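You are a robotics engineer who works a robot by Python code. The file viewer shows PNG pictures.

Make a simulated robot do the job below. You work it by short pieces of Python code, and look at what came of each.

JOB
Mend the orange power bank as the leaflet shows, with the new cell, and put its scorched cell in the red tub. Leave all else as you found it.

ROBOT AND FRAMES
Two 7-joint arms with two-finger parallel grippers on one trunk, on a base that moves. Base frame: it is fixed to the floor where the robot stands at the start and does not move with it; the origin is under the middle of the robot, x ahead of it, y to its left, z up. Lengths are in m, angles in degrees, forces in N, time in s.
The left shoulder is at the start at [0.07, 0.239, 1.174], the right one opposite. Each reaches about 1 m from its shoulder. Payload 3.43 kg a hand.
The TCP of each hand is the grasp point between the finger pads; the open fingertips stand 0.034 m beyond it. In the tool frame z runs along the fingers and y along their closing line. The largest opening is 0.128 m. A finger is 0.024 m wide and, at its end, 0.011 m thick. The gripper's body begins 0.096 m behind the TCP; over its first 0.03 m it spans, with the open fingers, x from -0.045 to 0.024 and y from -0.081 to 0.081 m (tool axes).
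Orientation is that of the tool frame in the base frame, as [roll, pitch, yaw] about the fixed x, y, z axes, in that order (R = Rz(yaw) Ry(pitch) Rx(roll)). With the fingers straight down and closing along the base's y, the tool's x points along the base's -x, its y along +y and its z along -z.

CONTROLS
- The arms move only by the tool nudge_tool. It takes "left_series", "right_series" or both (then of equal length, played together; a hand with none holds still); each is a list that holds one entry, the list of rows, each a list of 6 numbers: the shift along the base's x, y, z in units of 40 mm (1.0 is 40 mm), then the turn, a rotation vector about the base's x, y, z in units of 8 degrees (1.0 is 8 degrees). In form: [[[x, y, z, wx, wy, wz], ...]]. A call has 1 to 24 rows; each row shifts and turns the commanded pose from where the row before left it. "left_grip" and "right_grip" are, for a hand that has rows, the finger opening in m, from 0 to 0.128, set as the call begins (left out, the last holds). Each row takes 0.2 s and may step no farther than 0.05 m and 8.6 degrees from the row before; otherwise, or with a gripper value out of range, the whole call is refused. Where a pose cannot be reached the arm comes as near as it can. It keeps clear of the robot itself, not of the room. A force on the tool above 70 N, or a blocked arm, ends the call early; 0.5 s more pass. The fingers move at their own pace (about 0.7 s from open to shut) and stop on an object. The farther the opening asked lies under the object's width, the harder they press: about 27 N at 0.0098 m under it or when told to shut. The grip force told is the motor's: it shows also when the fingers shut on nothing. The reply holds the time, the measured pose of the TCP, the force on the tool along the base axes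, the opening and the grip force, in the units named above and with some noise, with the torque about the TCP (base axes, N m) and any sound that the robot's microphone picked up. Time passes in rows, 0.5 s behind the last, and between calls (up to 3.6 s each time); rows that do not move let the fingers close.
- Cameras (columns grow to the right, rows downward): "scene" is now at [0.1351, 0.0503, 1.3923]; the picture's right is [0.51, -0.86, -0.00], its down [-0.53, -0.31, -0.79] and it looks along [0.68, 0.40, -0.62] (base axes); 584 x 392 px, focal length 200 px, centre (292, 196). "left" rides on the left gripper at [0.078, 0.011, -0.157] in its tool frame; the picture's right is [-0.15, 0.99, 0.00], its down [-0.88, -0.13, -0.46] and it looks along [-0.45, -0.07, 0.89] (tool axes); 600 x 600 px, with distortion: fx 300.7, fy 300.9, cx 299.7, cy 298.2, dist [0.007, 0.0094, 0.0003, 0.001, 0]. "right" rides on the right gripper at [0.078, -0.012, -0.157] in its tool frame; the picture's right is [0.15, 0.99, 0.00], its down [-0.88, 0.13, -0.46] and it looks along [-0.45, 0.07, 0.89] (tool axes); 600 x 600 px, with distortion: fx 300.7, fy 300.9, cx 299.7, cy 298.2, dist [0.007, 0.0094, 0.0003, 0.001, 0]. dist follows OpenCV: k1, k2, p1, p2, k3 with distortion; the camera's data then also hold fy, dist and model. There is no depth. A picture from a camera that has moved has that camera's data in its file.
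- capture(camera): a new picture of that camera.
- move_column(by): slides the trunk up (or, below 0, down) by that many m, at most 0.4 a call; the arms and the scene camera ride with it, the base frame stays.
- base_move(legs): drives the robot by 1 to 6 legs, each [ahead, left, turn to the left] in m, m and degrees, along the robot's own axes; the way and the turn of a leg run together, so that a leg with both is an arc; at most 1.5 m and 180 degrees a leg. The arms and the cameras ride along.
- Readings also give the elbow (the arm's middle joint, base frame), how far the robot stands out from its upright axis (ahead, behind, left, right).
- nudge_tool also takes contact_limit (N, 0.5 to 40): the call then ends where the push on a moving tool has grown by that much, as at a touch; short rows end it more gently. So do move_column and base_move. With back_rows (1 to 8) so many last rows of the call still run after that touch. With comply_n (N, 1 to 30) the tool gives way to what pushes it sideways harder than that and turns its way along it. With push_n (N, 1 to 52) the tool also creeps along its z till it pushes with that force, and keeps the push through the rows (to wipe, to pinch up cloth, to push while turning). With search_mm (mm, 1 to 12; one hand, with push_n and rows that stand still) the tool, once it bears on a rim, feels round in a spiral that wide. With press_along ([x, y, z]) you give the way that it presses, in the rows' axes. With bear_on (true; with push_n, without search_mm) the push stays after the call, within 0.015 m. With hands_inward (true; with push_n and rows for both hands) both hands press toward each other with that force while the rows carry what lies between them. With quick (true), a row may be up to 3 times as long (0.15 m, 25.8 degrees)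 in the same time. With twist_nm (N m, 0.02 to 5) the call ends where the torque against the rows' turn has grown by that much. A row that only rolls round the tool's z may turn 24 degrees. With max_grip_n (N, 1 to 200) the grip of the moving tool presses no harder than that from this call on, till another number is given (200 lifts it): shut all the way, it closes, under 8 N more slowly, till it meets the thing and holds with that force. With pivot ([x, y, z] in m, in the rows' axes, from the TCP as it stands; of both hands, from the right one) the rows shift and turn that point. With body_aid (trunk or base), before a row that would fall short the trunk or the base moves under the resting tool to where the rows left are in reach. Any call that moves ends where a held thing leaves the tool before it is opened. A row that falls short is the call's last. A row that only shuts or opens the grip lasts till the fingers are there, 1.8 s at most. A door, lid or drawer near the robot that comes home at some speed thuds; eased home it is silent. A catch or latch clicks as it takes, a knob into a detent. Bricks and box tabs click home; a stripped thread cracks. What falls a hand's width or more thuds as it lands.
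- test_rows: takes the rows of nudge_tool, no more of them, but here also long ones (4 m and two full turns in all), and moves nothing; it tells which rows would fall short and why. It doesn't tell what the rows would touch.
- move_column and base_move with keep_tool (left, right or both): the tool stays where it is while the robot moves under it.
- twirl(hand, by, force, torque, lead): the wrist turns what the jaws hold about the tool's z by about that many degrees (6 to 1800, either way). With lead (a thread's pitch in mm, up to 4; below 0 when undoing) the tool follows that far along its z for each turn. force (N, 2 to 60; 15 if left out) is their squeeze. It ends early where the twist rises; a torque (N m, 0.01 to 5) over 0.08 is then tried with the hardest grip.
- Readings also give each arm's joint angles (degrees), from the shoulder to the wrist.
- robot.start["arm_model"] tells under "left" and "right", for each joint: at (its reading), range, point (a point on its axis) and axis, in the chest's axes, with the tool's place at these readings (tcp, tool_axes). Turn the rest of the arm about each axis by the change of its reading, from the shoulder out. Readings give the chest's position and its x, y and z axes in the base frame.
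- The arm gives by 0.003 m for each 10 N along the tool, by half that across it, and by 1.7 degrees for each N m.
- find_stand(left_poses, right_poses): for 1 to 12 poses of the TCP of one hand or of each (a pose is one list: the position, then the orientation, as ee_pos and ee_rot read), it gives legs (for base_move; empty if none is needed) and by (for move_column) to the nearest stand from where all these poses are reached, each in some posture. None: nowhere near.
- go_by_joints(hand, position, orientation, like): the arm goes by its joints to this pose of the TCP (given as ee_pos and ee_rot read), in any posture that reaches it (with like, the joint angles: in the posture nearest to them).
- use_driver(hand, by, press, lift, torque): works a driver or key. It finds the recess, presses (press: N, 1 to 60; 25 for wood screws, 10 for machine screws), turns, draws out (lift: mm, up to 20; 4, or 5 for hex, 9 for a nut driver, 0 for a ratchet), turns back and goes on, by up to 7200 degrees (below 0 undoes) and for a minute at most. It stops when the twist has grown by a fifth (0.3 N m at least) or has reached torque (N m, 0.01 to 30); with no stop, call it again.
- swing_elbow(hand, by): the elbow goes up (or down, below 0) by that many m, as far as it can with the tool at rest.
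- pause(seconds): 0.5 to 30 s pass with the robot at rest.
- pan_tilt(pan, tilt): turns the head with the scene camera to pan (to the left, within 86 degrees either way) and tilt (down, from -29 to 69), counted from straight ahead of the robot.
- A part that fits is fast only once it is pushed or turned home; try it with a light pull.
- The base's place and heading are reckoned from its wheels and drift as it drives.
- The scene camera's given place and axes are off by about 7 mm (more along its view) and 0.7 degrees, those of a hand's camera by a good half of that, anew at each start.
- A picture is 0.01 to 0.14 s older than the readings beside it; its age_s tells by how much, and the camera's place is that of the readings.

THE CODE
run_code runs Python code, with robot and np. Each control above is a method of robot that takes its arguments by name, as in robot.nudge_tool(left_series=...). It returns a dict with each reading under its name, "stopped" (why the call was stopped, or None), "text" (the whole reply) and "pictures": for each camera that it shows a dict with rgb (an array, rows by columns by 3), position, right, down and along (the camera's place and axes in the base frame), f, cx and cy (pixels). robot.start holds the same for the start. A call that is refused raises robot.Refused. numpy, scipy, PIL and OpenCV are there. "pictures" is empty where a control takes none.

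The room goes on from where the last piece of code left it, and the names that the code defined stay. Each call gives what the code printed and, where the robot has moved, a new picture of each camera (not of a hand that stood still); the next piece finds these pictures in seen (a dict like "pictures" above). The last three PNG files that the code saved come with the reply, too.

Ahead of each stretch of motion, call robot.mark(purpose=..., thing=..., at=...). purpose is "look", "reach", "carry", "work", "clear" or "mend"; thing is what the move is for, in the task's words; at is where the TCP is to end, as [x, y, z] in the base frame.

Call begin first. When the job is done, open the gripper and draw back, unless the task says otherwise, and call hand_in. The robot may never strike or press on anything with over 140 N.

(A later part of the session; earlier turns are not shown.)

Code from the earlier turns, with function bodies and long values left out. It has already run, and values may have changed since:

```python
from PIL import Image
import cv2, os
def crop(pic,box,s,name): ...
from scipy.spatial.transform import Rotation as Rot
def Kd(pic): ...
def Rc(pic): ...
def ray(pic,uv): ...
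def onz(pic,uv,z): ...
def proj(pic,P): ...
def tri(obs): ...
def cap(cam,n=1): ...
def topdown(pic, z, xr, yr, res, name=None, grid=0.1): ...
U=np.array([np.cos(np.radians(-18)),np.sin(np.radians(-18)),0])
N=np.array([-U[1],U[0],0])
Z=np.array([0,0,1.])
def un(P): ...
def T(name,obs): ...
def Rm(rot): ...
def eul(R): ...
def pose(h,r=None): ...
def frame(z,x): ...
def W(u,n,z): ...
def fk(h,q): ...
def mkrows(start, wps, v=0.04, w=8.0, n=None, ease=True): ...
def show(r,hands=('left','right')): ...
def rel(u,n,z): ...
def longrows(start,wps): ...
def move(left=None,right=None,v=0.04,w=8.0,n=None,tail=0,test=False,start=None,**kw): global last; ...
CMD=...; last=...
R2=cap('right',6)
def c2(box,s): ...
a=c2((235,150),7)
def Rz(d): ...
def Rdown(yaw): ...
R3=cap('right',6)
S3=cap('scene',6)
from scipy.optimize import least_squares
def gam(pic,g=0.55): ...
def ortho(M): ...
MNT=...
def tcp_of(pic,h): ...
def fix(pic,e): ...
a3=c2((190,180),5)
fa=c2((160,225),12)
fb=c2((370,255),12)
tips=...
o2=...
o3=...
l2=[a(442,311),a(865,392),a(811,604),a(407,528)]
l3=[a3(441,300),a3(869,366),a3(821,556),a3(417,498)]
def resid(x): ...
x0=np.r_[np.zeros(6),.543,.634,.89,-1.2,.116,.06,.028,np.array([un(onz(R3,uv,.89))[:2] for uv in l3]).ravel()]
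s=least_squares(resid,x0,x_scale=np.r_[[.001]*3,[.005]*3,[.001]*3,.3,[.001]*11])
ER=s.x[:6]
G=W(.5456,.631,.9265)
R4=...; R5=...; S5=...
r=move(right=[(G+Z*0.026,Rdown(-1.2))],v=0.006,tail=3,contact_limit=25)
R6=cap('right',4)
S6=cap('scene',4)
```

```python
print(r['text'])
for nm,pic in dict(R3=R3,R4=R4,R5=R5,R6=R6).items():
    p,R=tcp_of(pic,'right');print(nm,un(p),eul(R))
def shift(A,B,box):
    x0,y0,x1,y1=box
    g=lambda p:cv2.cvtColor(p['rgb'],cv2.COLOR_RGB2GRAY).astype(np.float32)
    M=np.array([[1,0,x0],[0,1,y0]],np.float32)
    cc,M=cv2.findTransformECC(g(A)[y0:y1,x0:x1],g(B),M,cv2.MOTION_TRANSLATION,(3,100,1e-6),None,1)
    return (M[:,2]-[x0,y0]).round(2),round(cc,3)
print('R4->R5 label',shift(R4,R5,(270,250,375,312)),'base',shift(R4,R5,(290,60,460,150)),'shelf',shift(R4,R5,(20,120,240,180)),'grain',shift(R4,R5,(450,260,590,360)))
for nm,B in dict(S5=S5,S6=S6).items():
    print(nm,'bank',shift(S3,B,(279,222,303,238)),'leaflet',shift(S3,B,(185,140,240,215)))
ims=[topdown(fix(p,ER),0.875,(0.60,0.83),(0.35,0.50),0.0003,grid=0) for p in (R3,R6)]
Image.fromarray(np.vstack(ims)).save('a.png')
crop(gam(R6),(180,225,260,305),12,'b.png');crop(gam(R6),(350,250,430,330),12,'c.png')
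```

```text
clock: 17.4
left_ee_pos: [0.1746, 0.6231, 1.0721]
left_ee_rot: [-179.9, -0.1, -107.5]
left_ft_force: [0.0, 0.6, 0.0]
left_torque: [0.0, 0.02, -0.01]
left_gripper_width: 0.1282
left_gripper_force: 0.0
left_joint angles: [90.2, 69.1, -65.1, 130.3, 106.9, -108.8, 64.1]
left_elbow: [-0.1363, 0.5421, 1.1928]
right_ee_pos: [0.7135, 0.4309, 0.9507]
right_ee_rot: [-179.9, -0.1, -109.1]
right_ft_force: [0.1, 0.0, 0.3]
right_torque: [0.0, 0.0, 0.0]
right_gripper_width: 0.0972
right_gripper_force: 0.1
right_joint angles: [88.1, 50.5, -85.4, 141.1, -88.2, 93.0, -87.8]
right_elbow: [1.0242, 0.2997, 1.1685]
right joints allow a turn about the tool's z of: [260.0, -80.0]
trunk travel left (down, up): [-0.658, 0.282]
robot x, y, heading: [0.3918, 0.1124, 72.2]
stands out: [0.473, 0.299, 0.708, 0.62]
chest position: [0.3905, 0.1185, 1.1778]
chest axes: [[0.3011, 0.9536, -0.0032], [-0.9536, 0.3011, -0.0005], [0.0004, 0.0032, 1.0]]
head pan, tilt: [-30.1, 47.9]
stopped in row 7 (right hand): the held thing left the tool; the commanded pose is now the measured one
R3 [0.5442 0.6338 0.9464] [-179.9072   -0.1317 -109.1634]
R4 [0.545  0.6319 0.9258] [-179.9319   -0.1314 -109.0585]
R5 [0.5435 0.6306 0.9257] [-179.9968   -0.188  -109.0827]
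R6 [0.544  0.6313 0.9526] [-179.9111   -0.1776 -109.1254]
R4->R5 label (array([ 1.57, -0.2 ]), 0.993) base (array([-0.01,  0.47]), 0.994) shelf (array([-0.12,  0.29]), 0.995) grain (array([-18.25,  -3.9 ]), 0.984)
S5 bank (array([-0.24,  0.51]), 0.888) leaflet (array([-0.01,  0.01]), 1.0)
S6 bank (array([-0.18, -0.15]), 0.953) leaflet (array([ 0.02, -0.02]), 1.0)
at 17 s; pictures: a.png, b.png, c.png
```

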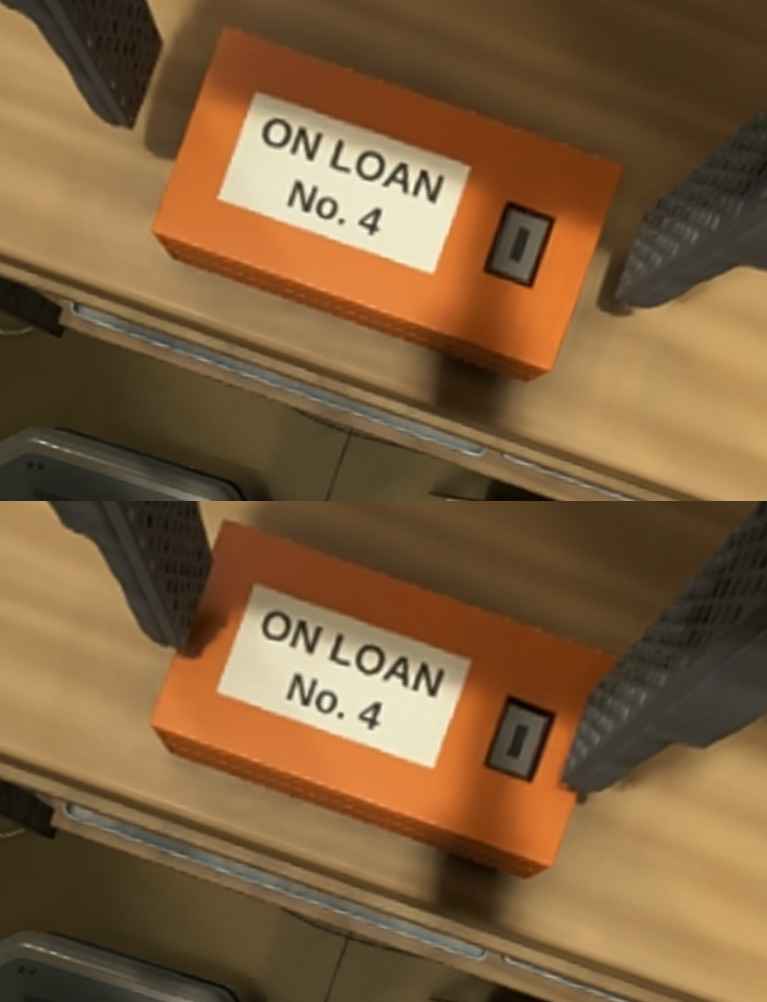

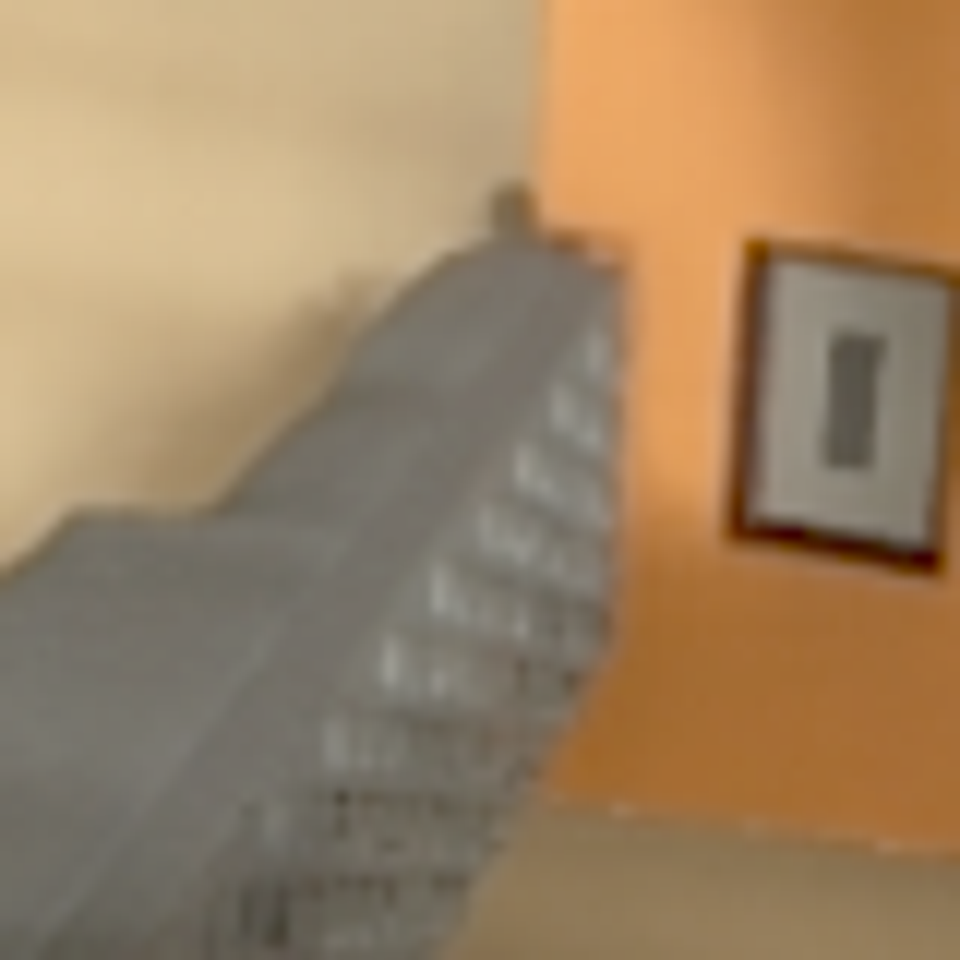

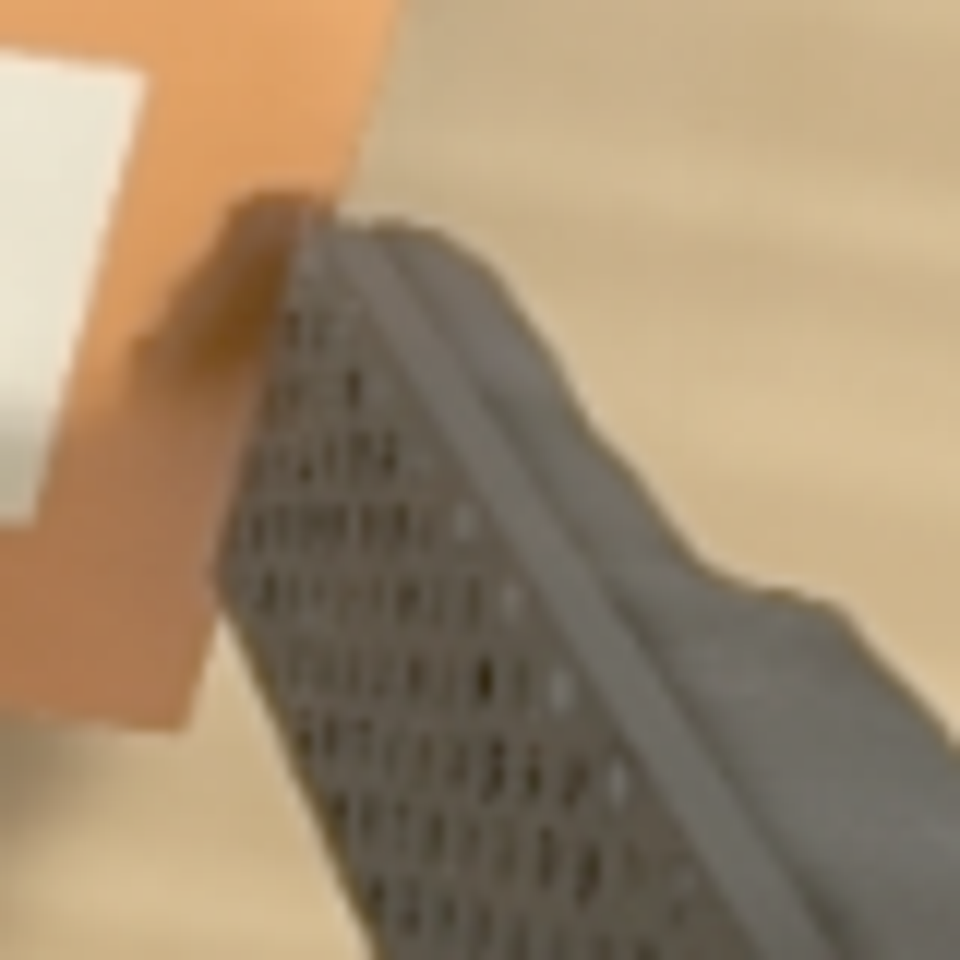

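```python
for nm,box in dict(label=(270,250,375,312),port=(230,248,265,292),botR=(215,208,240,232),botL=(375,228,405,255),leafcorner=(0,368,30,392),trayend=(400,190,440,215),traymid=(225,160,260,185),shelfL=(10,118,50,145),wood=(100,20,260,120),fingL=(160,240,205,300),fingLtop=(70,310,130,342),fingR=(405,268,445,320),fingRtop=(460,350,510,390)).items():
    try: print(nm,shift(R4,R5,box))
    except Exception as e: print(nm,'fail')
ims=[]
for p in (R4,R5):
    row=[]
    for box in ((180,225,240,295),(365,250,425,320)):
        row.append(np.array(Image.fromarray(gam(p)['rgb']).crop(box).resize((540,630),Image.BICUBIC)))
    ims.append(np.hstack(row))
Image.fromarray(np.vstack(ims)).save('a.png')
d=np.clip(128+3*(R5['rgb'].astype(int)-R4['rgb']),0,255).astype(np.uint8)
Image.fromarray(d).resize((1200,1200)).save('b.png')
S6b=cap('scene',12)
d=np.clip(128+3*(S6b['rgb'].astype(int)-S3['rgb']),0,255).astype(np.uint8)
crop({'rgb':d},(250,190,330,255),12,'c.png')
```

```text
label (array([ 1.57, -0.2 ]), 0.993)
port (array([ 1.51, -0.12]), 0.986)
botR (array([ 1.35, -0.26]), 0.987)
botL (array([ 1.47, -0.47]), 0.983)
leafcorner fail
trayend (array([-0.04,  0.21]), 0.99)
traymid (array([-0.25,  0.31]), 0.964)
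shelfL (array([0.3 , 0.49]), 0.962)
wood (array([0.15, 0.58]), 0.997)
fingL (array([12.55,  2.17]), 0.981)
fingLtop (array([ 6.65, -6.02]), 0.901)
fingR (array([-13.04,  -1.85]), 0.99)
fingRtop (array([-17.27,  -0.25]), 0.96)
at 17 s; pictures: a.png, b.png, c.png
```

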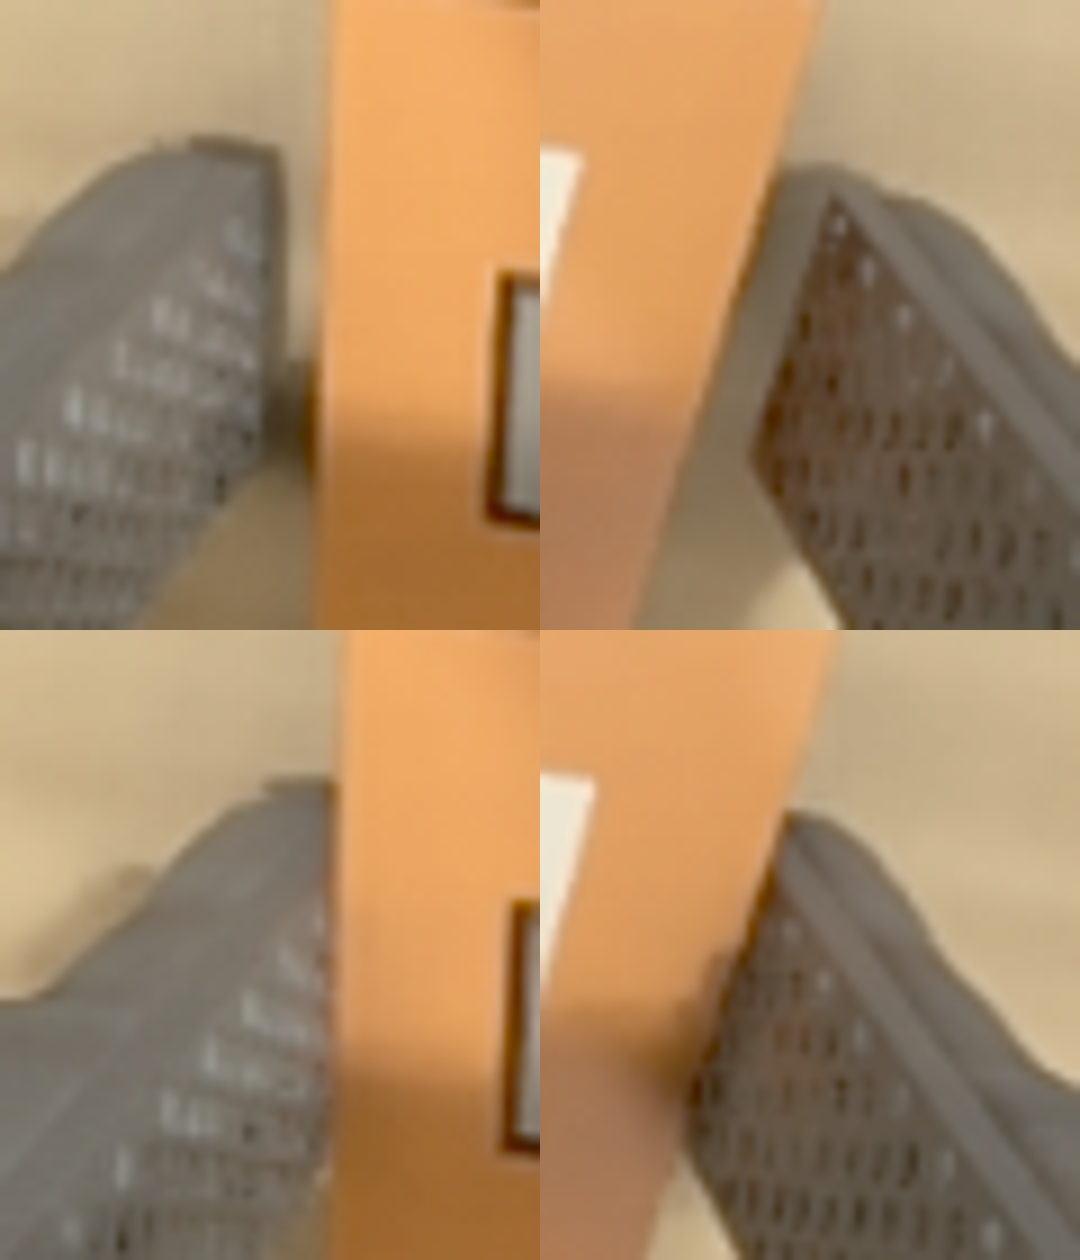

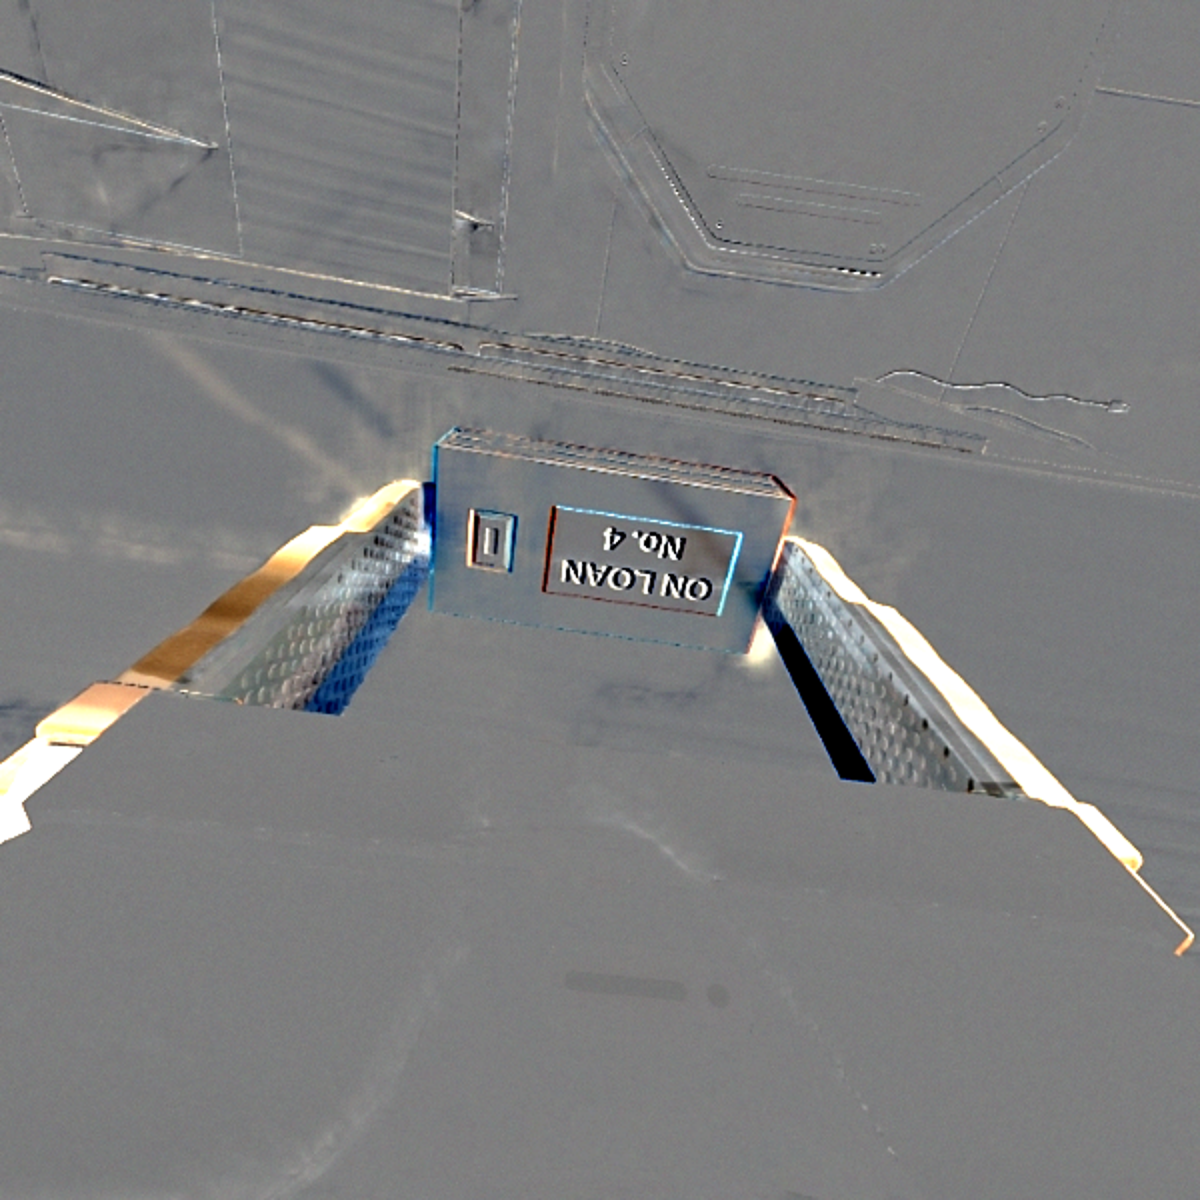

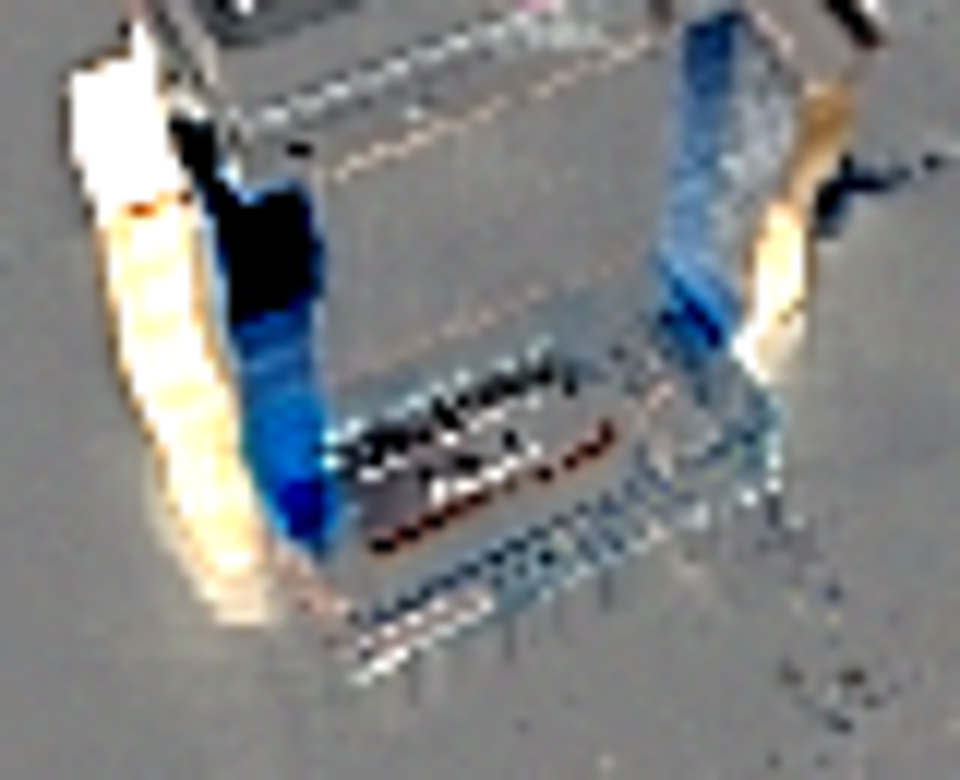

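```python
G=W(.5454,.6308,.9245)
robot.mark(purpose='mend',thing='lid of the orange power bank',at=list(G))
p0=pose('right')
rows=[[0.]*6]+mkrows(p0,[(G,Rdown(-1.2))],v=0.007)
r=robot.nudge_tool(right_series=[rows],right_grip=0.128,max_grip_n=200,contact_limit=8);last={**last,**r};show(r,('right',))
if not r['stopped']:
    CMD['right']=(G,Rdown(-1.2))
    R7=cap('right',4)
    r=move(right=[CMD['right']],n=1,tail=2,right_grip=0.0)
    R8=cap('right',4);S8=cap('scene',6)
    robot.mark(purpose='work',thing='lid of the orange power bank',at=list(G+Z*0.003))
    r=move(right=[(G+Z*0.003,Rdown(-1.2))],n=1,tail=4)
    R9=cap('right',4);S9=cap('scene',6)
    for A,B in((R7,R8),(R8,R9)):
        for nm,box in dict(label=(270,250,375,312),botR=(215,208,240,232),botL=(375,228,405,255),trayend=(400,190,440,215),wood=(100,20,260,120)).items():
            try: print(nm,shift(A,B,box))
            except Exception as e: print(nm,'fail')
    crop(gam(R8,.7),(180,200,420,340),5,'a.png');crop(gam(R9,.7),(180,200,420,340),5,'b.png');crop(S9,(240,180,340,260),10,'c.png')
```

```text
t 19.5 stopped None
right un [0.5445 0.6312 0.9242] rot [-179.9, -0.2, -109.2] F [0.9, -0.2, -1.1] T [-0.02, 0.01, 0.0] w 0.1279 gf 0.0 
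   q [84.8, 50.5, -87.0, 140.9, -92.7, 92.0, -88.2] elbow [0.8811 0.5998 1.1492]
   right joints allow a turn about the tool's z of : [260.0, -80.0]
   robot x, y, heading : [0.3918, 0.1124, 72.2]
   chest position : [0.3905, 0.1185, 1.1778]
t 20.7 stopped None
right un [0.5444 0.631  0.9243] rot [-179.9, -0.2, -109.2] F [0.1, 0.4, 0.5] T [0.01, 0.01, 0.05] w 0.1114 gf 27.1 
   q [84.7, 50.5, -86.9, 140.9, -92.7, 92.0, -88.2] elbow [0.8811 0.5998 1.1492]
   left_mean force : [-0.09, 0.06, -0.08]
   right_mean force : [-0.12, -0.06, 0.23]
   right joints allow a turn about the tool's z of : [260.0, -80.0]
   robot x, y, heading : [0.3918, 0.1124, 72.2]
   chest position : [0.3906, 0.1186, 1.1778]
t 21.7 stopped None
right un [0.5446 0.6295 0.9264] rot [-179.9, -0.4, -109.0] F [0.4, 0.3, -1.8] T [0.01, -0.01, -0.02] w 0.1114 gf 27.2 
   q [85.0, 50.5, -86.7, 141.0, -92.2, 92.2, -88.1] elbow [0.8816 0.6021 1.1557]
   left_mean force : [0.06, -0.09, 0.21]
   right_mean force : [0.08, 0.26, -0.92]
   right joints allow a turn about the tool's z of : [260.0, -80.0]
   robot x, y, heading : [0.3918, 0.1124, 72.2]
   chest position : [0.3906, 0.1186, 1.1778]
label (array([1.99, 0.59]), 0.993)
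botR (array([1.95, 0.73]), 0.988)
botL (array([1.89, 0.66]), 0.99)
trayend (array([-0.43,  0.01]), 0.996)
wood (array([-0.48, -0.18]), 0.994)
label (array([0.  , 0.01]), 1.0)
botR (array([-0.02,  0.  ]), 0.999)
botL (array([0.01, 0.01]), 0.998)
trayend (array([-0.38,  0.18]), 0.992)
wood (array([0.69, 0.51]), 0.987)
at 22 s; pictures: scene, right, a.png, b.png, c.png
```

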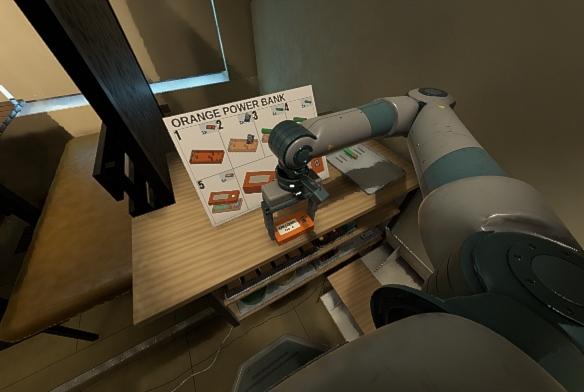

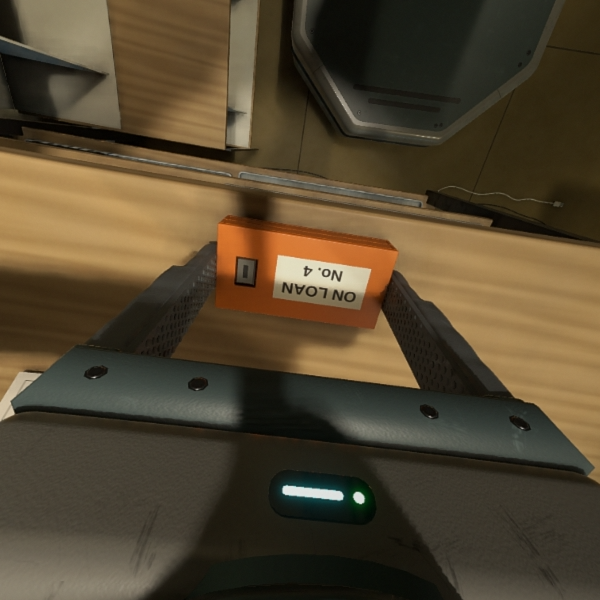

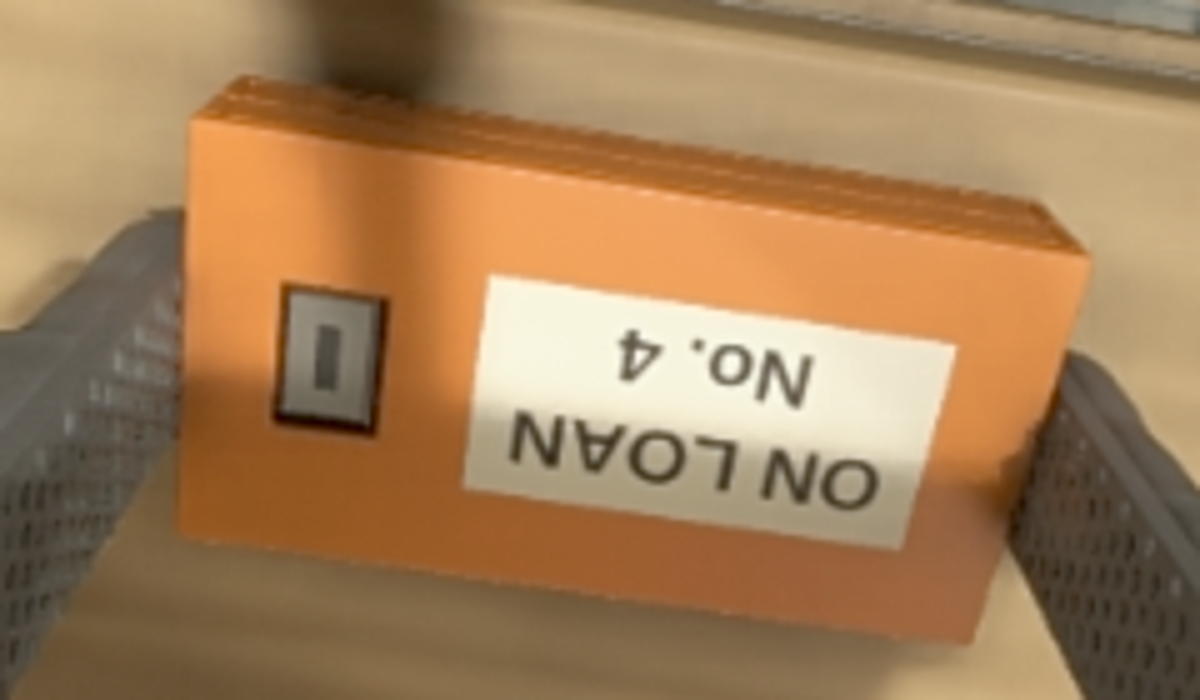

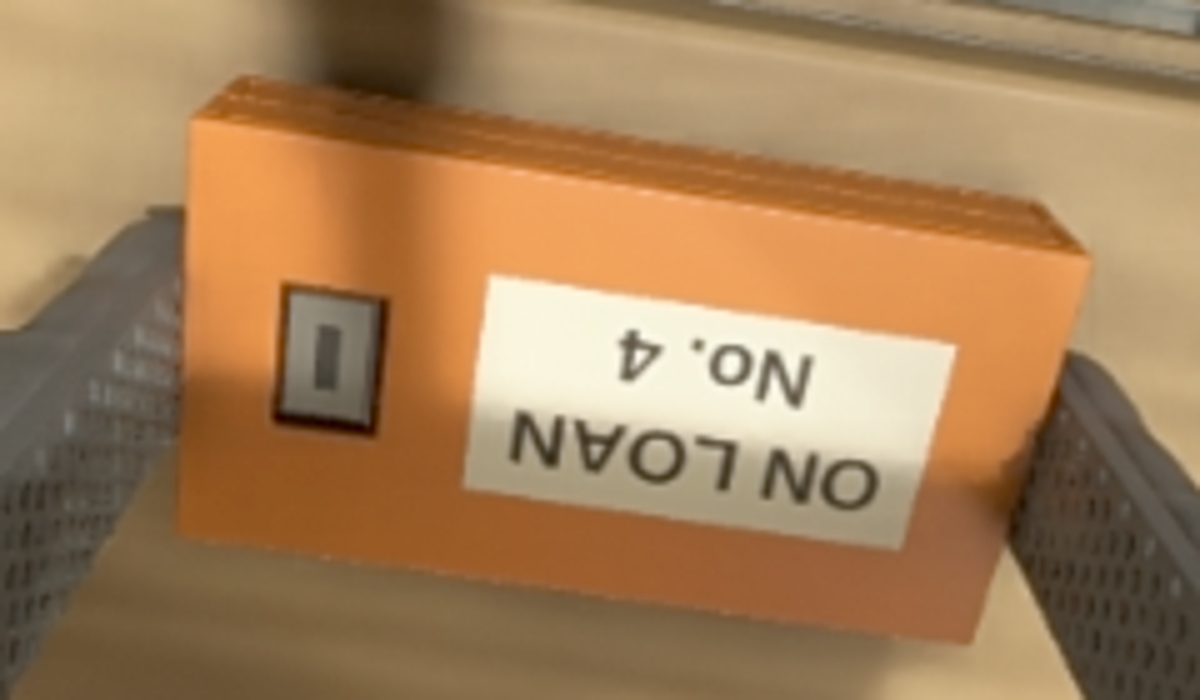

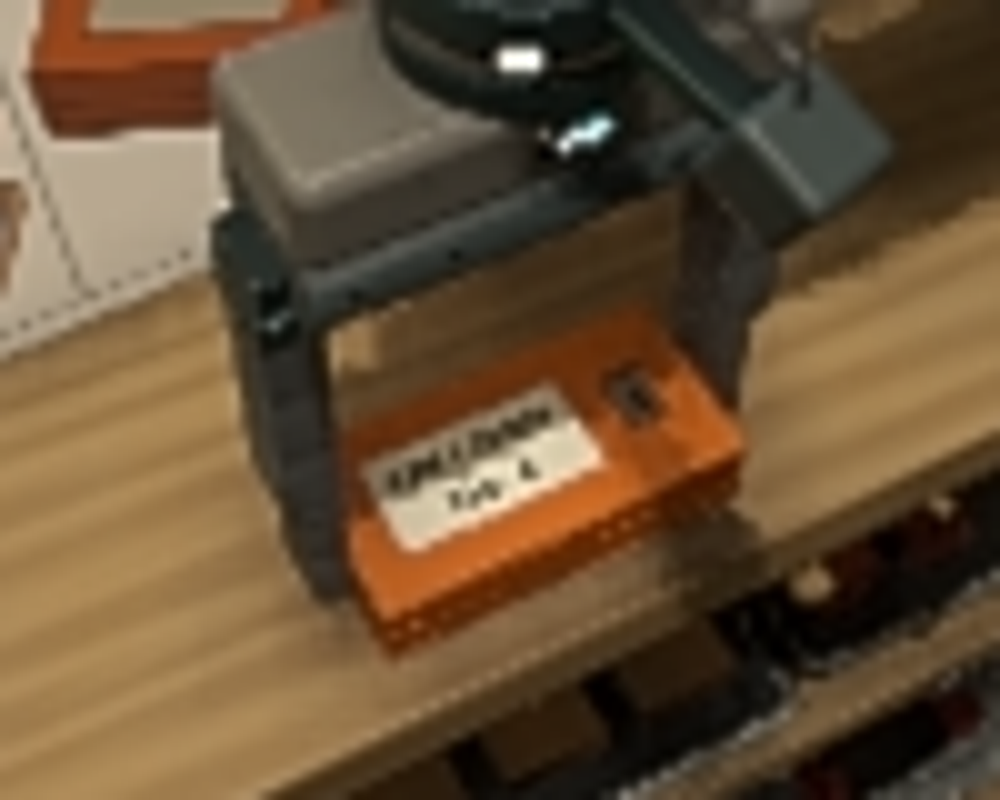

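```python
def Rleft(tilt=0,yaw=-1.2):
    t=np.radians(tilt);return Rz(yaw)@frame(U*np.cos(t)-Z*np.sin(t),Z)
def test2(lw,rw,**kw):
    k=max(len(lw),len(rw));lw=lw+[lw[-1]]*(k-len(lw));rw=rw+[rw[-1]]*(k-len(rw))
    try: return robot.test_rows(left_series=[longrows(CMD.get('left',pose('left')),lw)],right_series=[longrows(CMD.get('right',pose('right')),rw)],**kw)['text']
    except robot.Refused as e: return 'refused '+str(e)
hz=0.075
rw=[(W(.5454,.65,.9245+hz),Rdown(-1.2))]
lw=[(W(.33,.65,1.0),Rleft(10)),(W(.44,.652,.874+hz),Rleft(0)),(W(.54,.65,.874+hz),Rleft(0))]
print(test2(lw,rw))
print(test2(lw,rw,left_grip=0.058))
for dn in(0.016,0.04,0.05,0.06):
    print(dn,test2(lw,rw*3+[(W(.53,.65+dn,.9245+hz),Rdown(-1.2))]))
print('deep',test2(lw,rw*3+[(W(.53,.65+0.07,.90+hz),Rdown(-1.2))]))
```

```text
every row is in reach
every row is in reach
0.016 every row is in reach
0.04 every row is in reach
0.05 every row is in reach
0.06 every row is in reach
deep every row is in reach
at 22 s; pictures: scene
```

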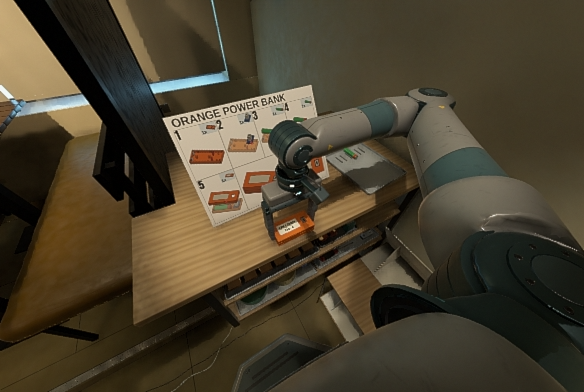

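```python
hz=0.07;YAW=-1.2
Ub=Rz(YAW)@U;Nb=Rz(YAW)@N
GA=W(.5454,.66,.9245+hz)
LG=np.r_[(GA-Ub*0.005)[:2],.874+hz-0.002]
rw=[(G+Z*0.02,Rdown(YAW)),(GA,Rdown(YAW))]
p0,R0_=pose('left')
Rmid=Rot.from_rotvec(Rot.from_matrix(Rleft(0)@R0_.T).as_rotvec()*0.55).as_matrix()@R0_
lw=[(W(.22,.62,1.01),Rmid),(LG-Ub*0.10+Z*0.004,Rleft(0))]
t=move(left=lw,right=rw,test=True)
if t.startswith('every'):
    robot.mark(purpose='reach',thing='lower shell of the orange power bank',at=list(LG))
    r=move(left=lw,right=rw,left_grip=0.085)
    LA=cap('left',6);RA=cap('right',6);SA=cap('scene',6)
    crop(SA,(110,120,370,330),4.5,'a.png')
```

```text
16 every row is in reach
t 26.3 stopped None
left un [0.4388 0.6615 0.9454] rot [77.1, -89.8, 83.7] F [0.2, 0.1, -0.7] T [0.01, -0.01, 0.02] w 0.0846 gf 0.0 
   q [46.7, 34.3, -75.9, 120.0, 117.0, -14.1, 117.2] elbow [-0.123   0.5714  0.9278]
right un [0.546  0.659  0.9938] rot [-179.9, -0.4, -109.1] F [0.1, 0.1, -2.2] T [-0.01, 0.0, 0.0] w 0.1114 gf 27.2 
   q [92.6, 49.6, -82.5, 135.4, -81.9, 95.5, -92.2] elbow [0.8804 0.606  1.197 ]
   left joints allow a turn about the tool's z of : [300.0, -90.0]
   right joints allow a turn about the tool's z of : [260.0, -80.0]
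   robot x, y, heading : [0.3918, 0.1124, 72.2]
   chest position : [0.3912, 0.1176, 1.1769]
at 26 s; pictures: scene, right, left, a.png
```

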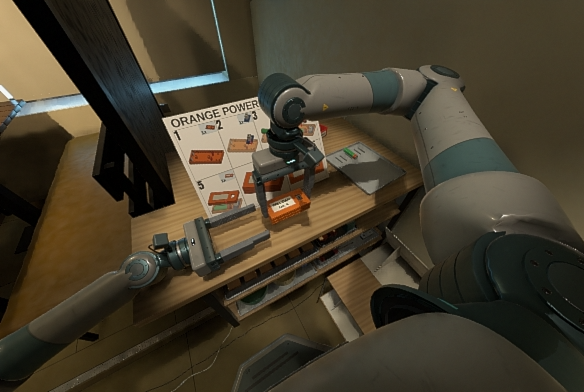

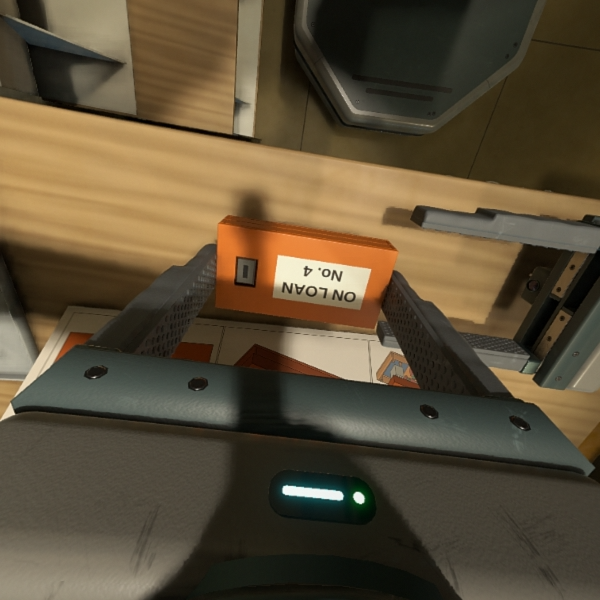

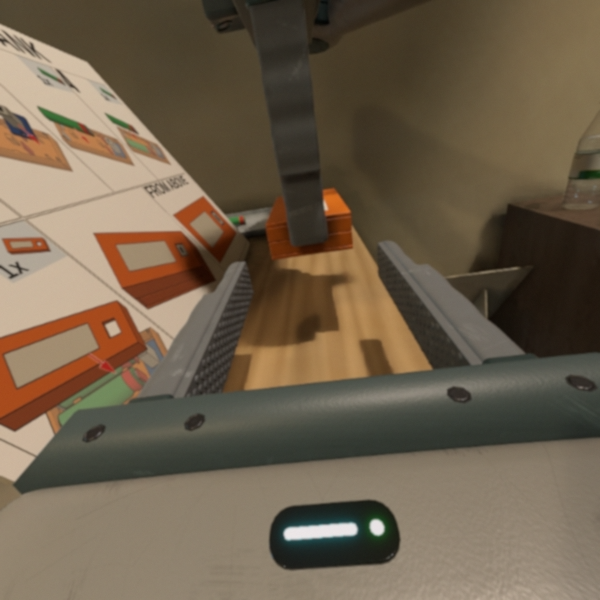

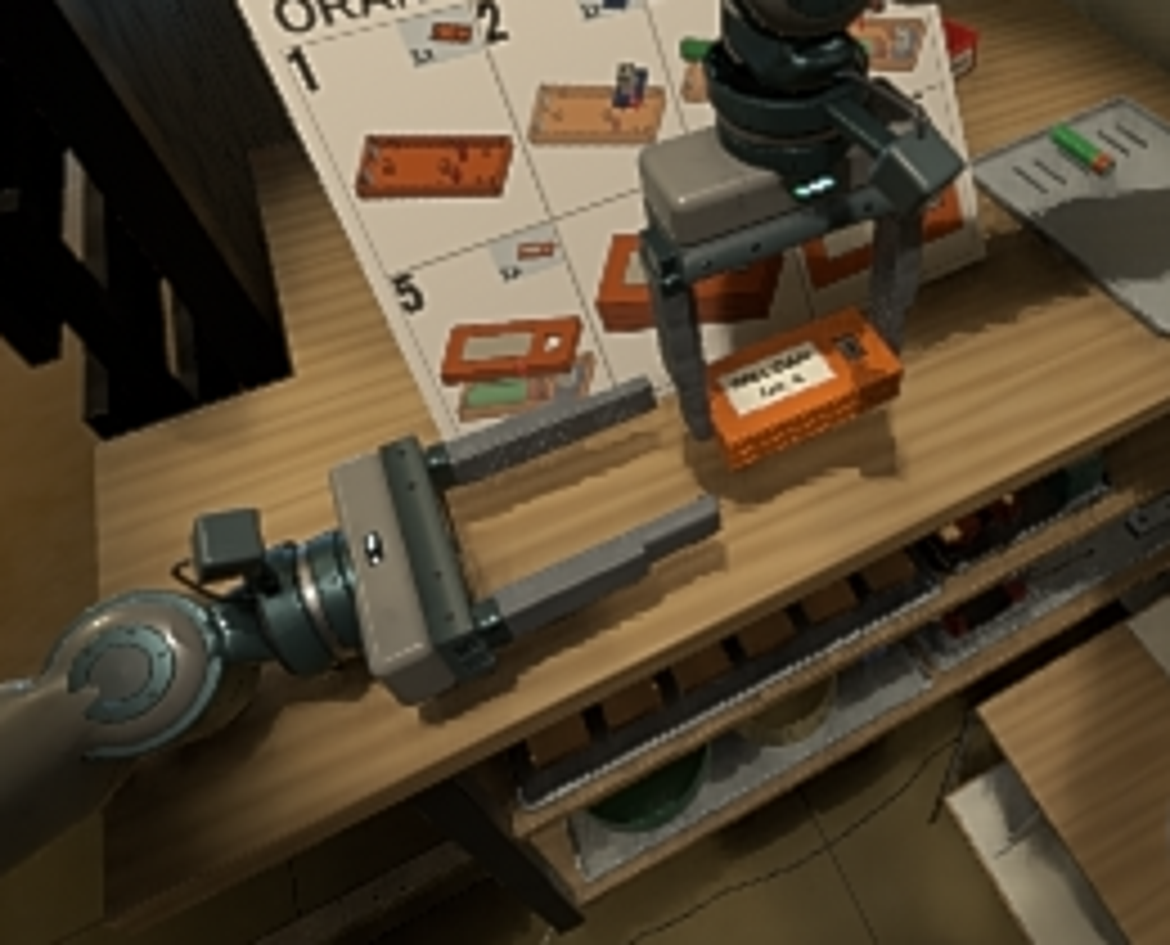

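```python
crop(gam(LA,.7),(215,170,415,310),6,'a.png')
crop(SA,(0,220,220,392),5,'b.png')
crop(LA,(0,20,270,440),3,'c.png')
print(shift(R9,RA,(270,250,375,312)))
def world_pts(h,r=None,q=None):
    r=r or last
    p,R,pts=fk(h,q if q is not None else r[h+'_joint angles']);C=np.array(r['chest axes']).T;c=np.array(r['chest position'])
    return C@p+c,C@R,pts@C.T+c
p,R,pts=world_pts('left');print(un(p));print(np.array([un(x) for x in pts]));print(proj(SA,pts))
def ik(h,tgt,q0,ez=None):
    def f(q):
        p,R,pts=world_pts(h,q=q)
        return np.r_[(p-tgt[0])*1000,Rot.from_matrix(R@tgt[1].T).as_rotvec()*300,0 if ez is None else (pts[3][2]-ez)*300,(q-q0)*0.01]
    s=least_squares(f,q0);return s.x,un(world_pts(h,q=s.x)[2][3])
q0=np.array(last['left_joint angles'])
for ez in(None,0.93,0.96,1.0,1.04): print(ez,ik('left',(LG,Rleft(0)),q0,ez),ik('left',CMD['left'],q0,ez)[0])
```

```text
(array([-0.04,  0.22]), 0.977)
[0.4407 0.6581 0.9466]
[[ 0.1744  0.297   1.1777]
 [ 0.0982  0.2963  1.1779]
 [ 0.025   0.373   1.1054]
 [-0.12    0.5706  0.9294]
 [-0.0182  0.6179  0.922 ]
 [ 0.2048  0.6629  0.9471]
 [ 0.2598  0.6618  0.947 ]]
[[ -312.1171  1218.6224]
 [-1560.6176  2606.4657]
 [ -355.9053   819.3485]
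 [  -73.8295   430.6021]
 [   29.6993   352.4137]
 [  155.5344   265.9225]
 [  181.8247   254.7982]]
None (array([ 57.5114,  21.5715, -90.2404, 112.7643, 118.1847,  -0.6344, 119.2549]), array([-0.0324,  0.6414,  0.9578])) [ 46.0467  34.0289 -74.7674 119.253  117.793  -15.2147 116.4168]
0.93 (array([ 52.3375,  21.3254, -83.895 , 112.7609,  91.2065,  -6.5401, 143.5198]), array([-0.0307,  0.6227,  0.93  ])) [ 46.8751  34.2087 -75.8377 119.2531 119.7035 -14.4476 114.7744]
0.96 (array([ 57.7912,  21.5705, -90.5622, 112.7883, 133.1751,  -0.377 , 104.419 ]), array([-0.0324,  0.6424,  0.9593])) [ 53.1387  35.1305 -83.8743 119.2545 142.1409  -9.4919  94.3047]
1.0 (array([ 65.0813,  20.966 , -99.537 , 112.7672,  89.8349,   8.2276, 151.5899]), array([-0.0286,  0.6663,  1.    ])) [ 61.3794  35.2327 -94.3812 119.2492 200.5033  -8.0874  38.4629]
1.04 (array([  71.9055,   19.3943, -107.9896,  112.7659,   92.7258,   16.392 ,  152.4502]), array([-0.0184,  0.6862,  1.04  ])) [  69.4166   34.1187 -104.6961  119.2443  237.7008  -13.56      3.7767]
at 26 s; pictures: a.png, b.png, c.png
```

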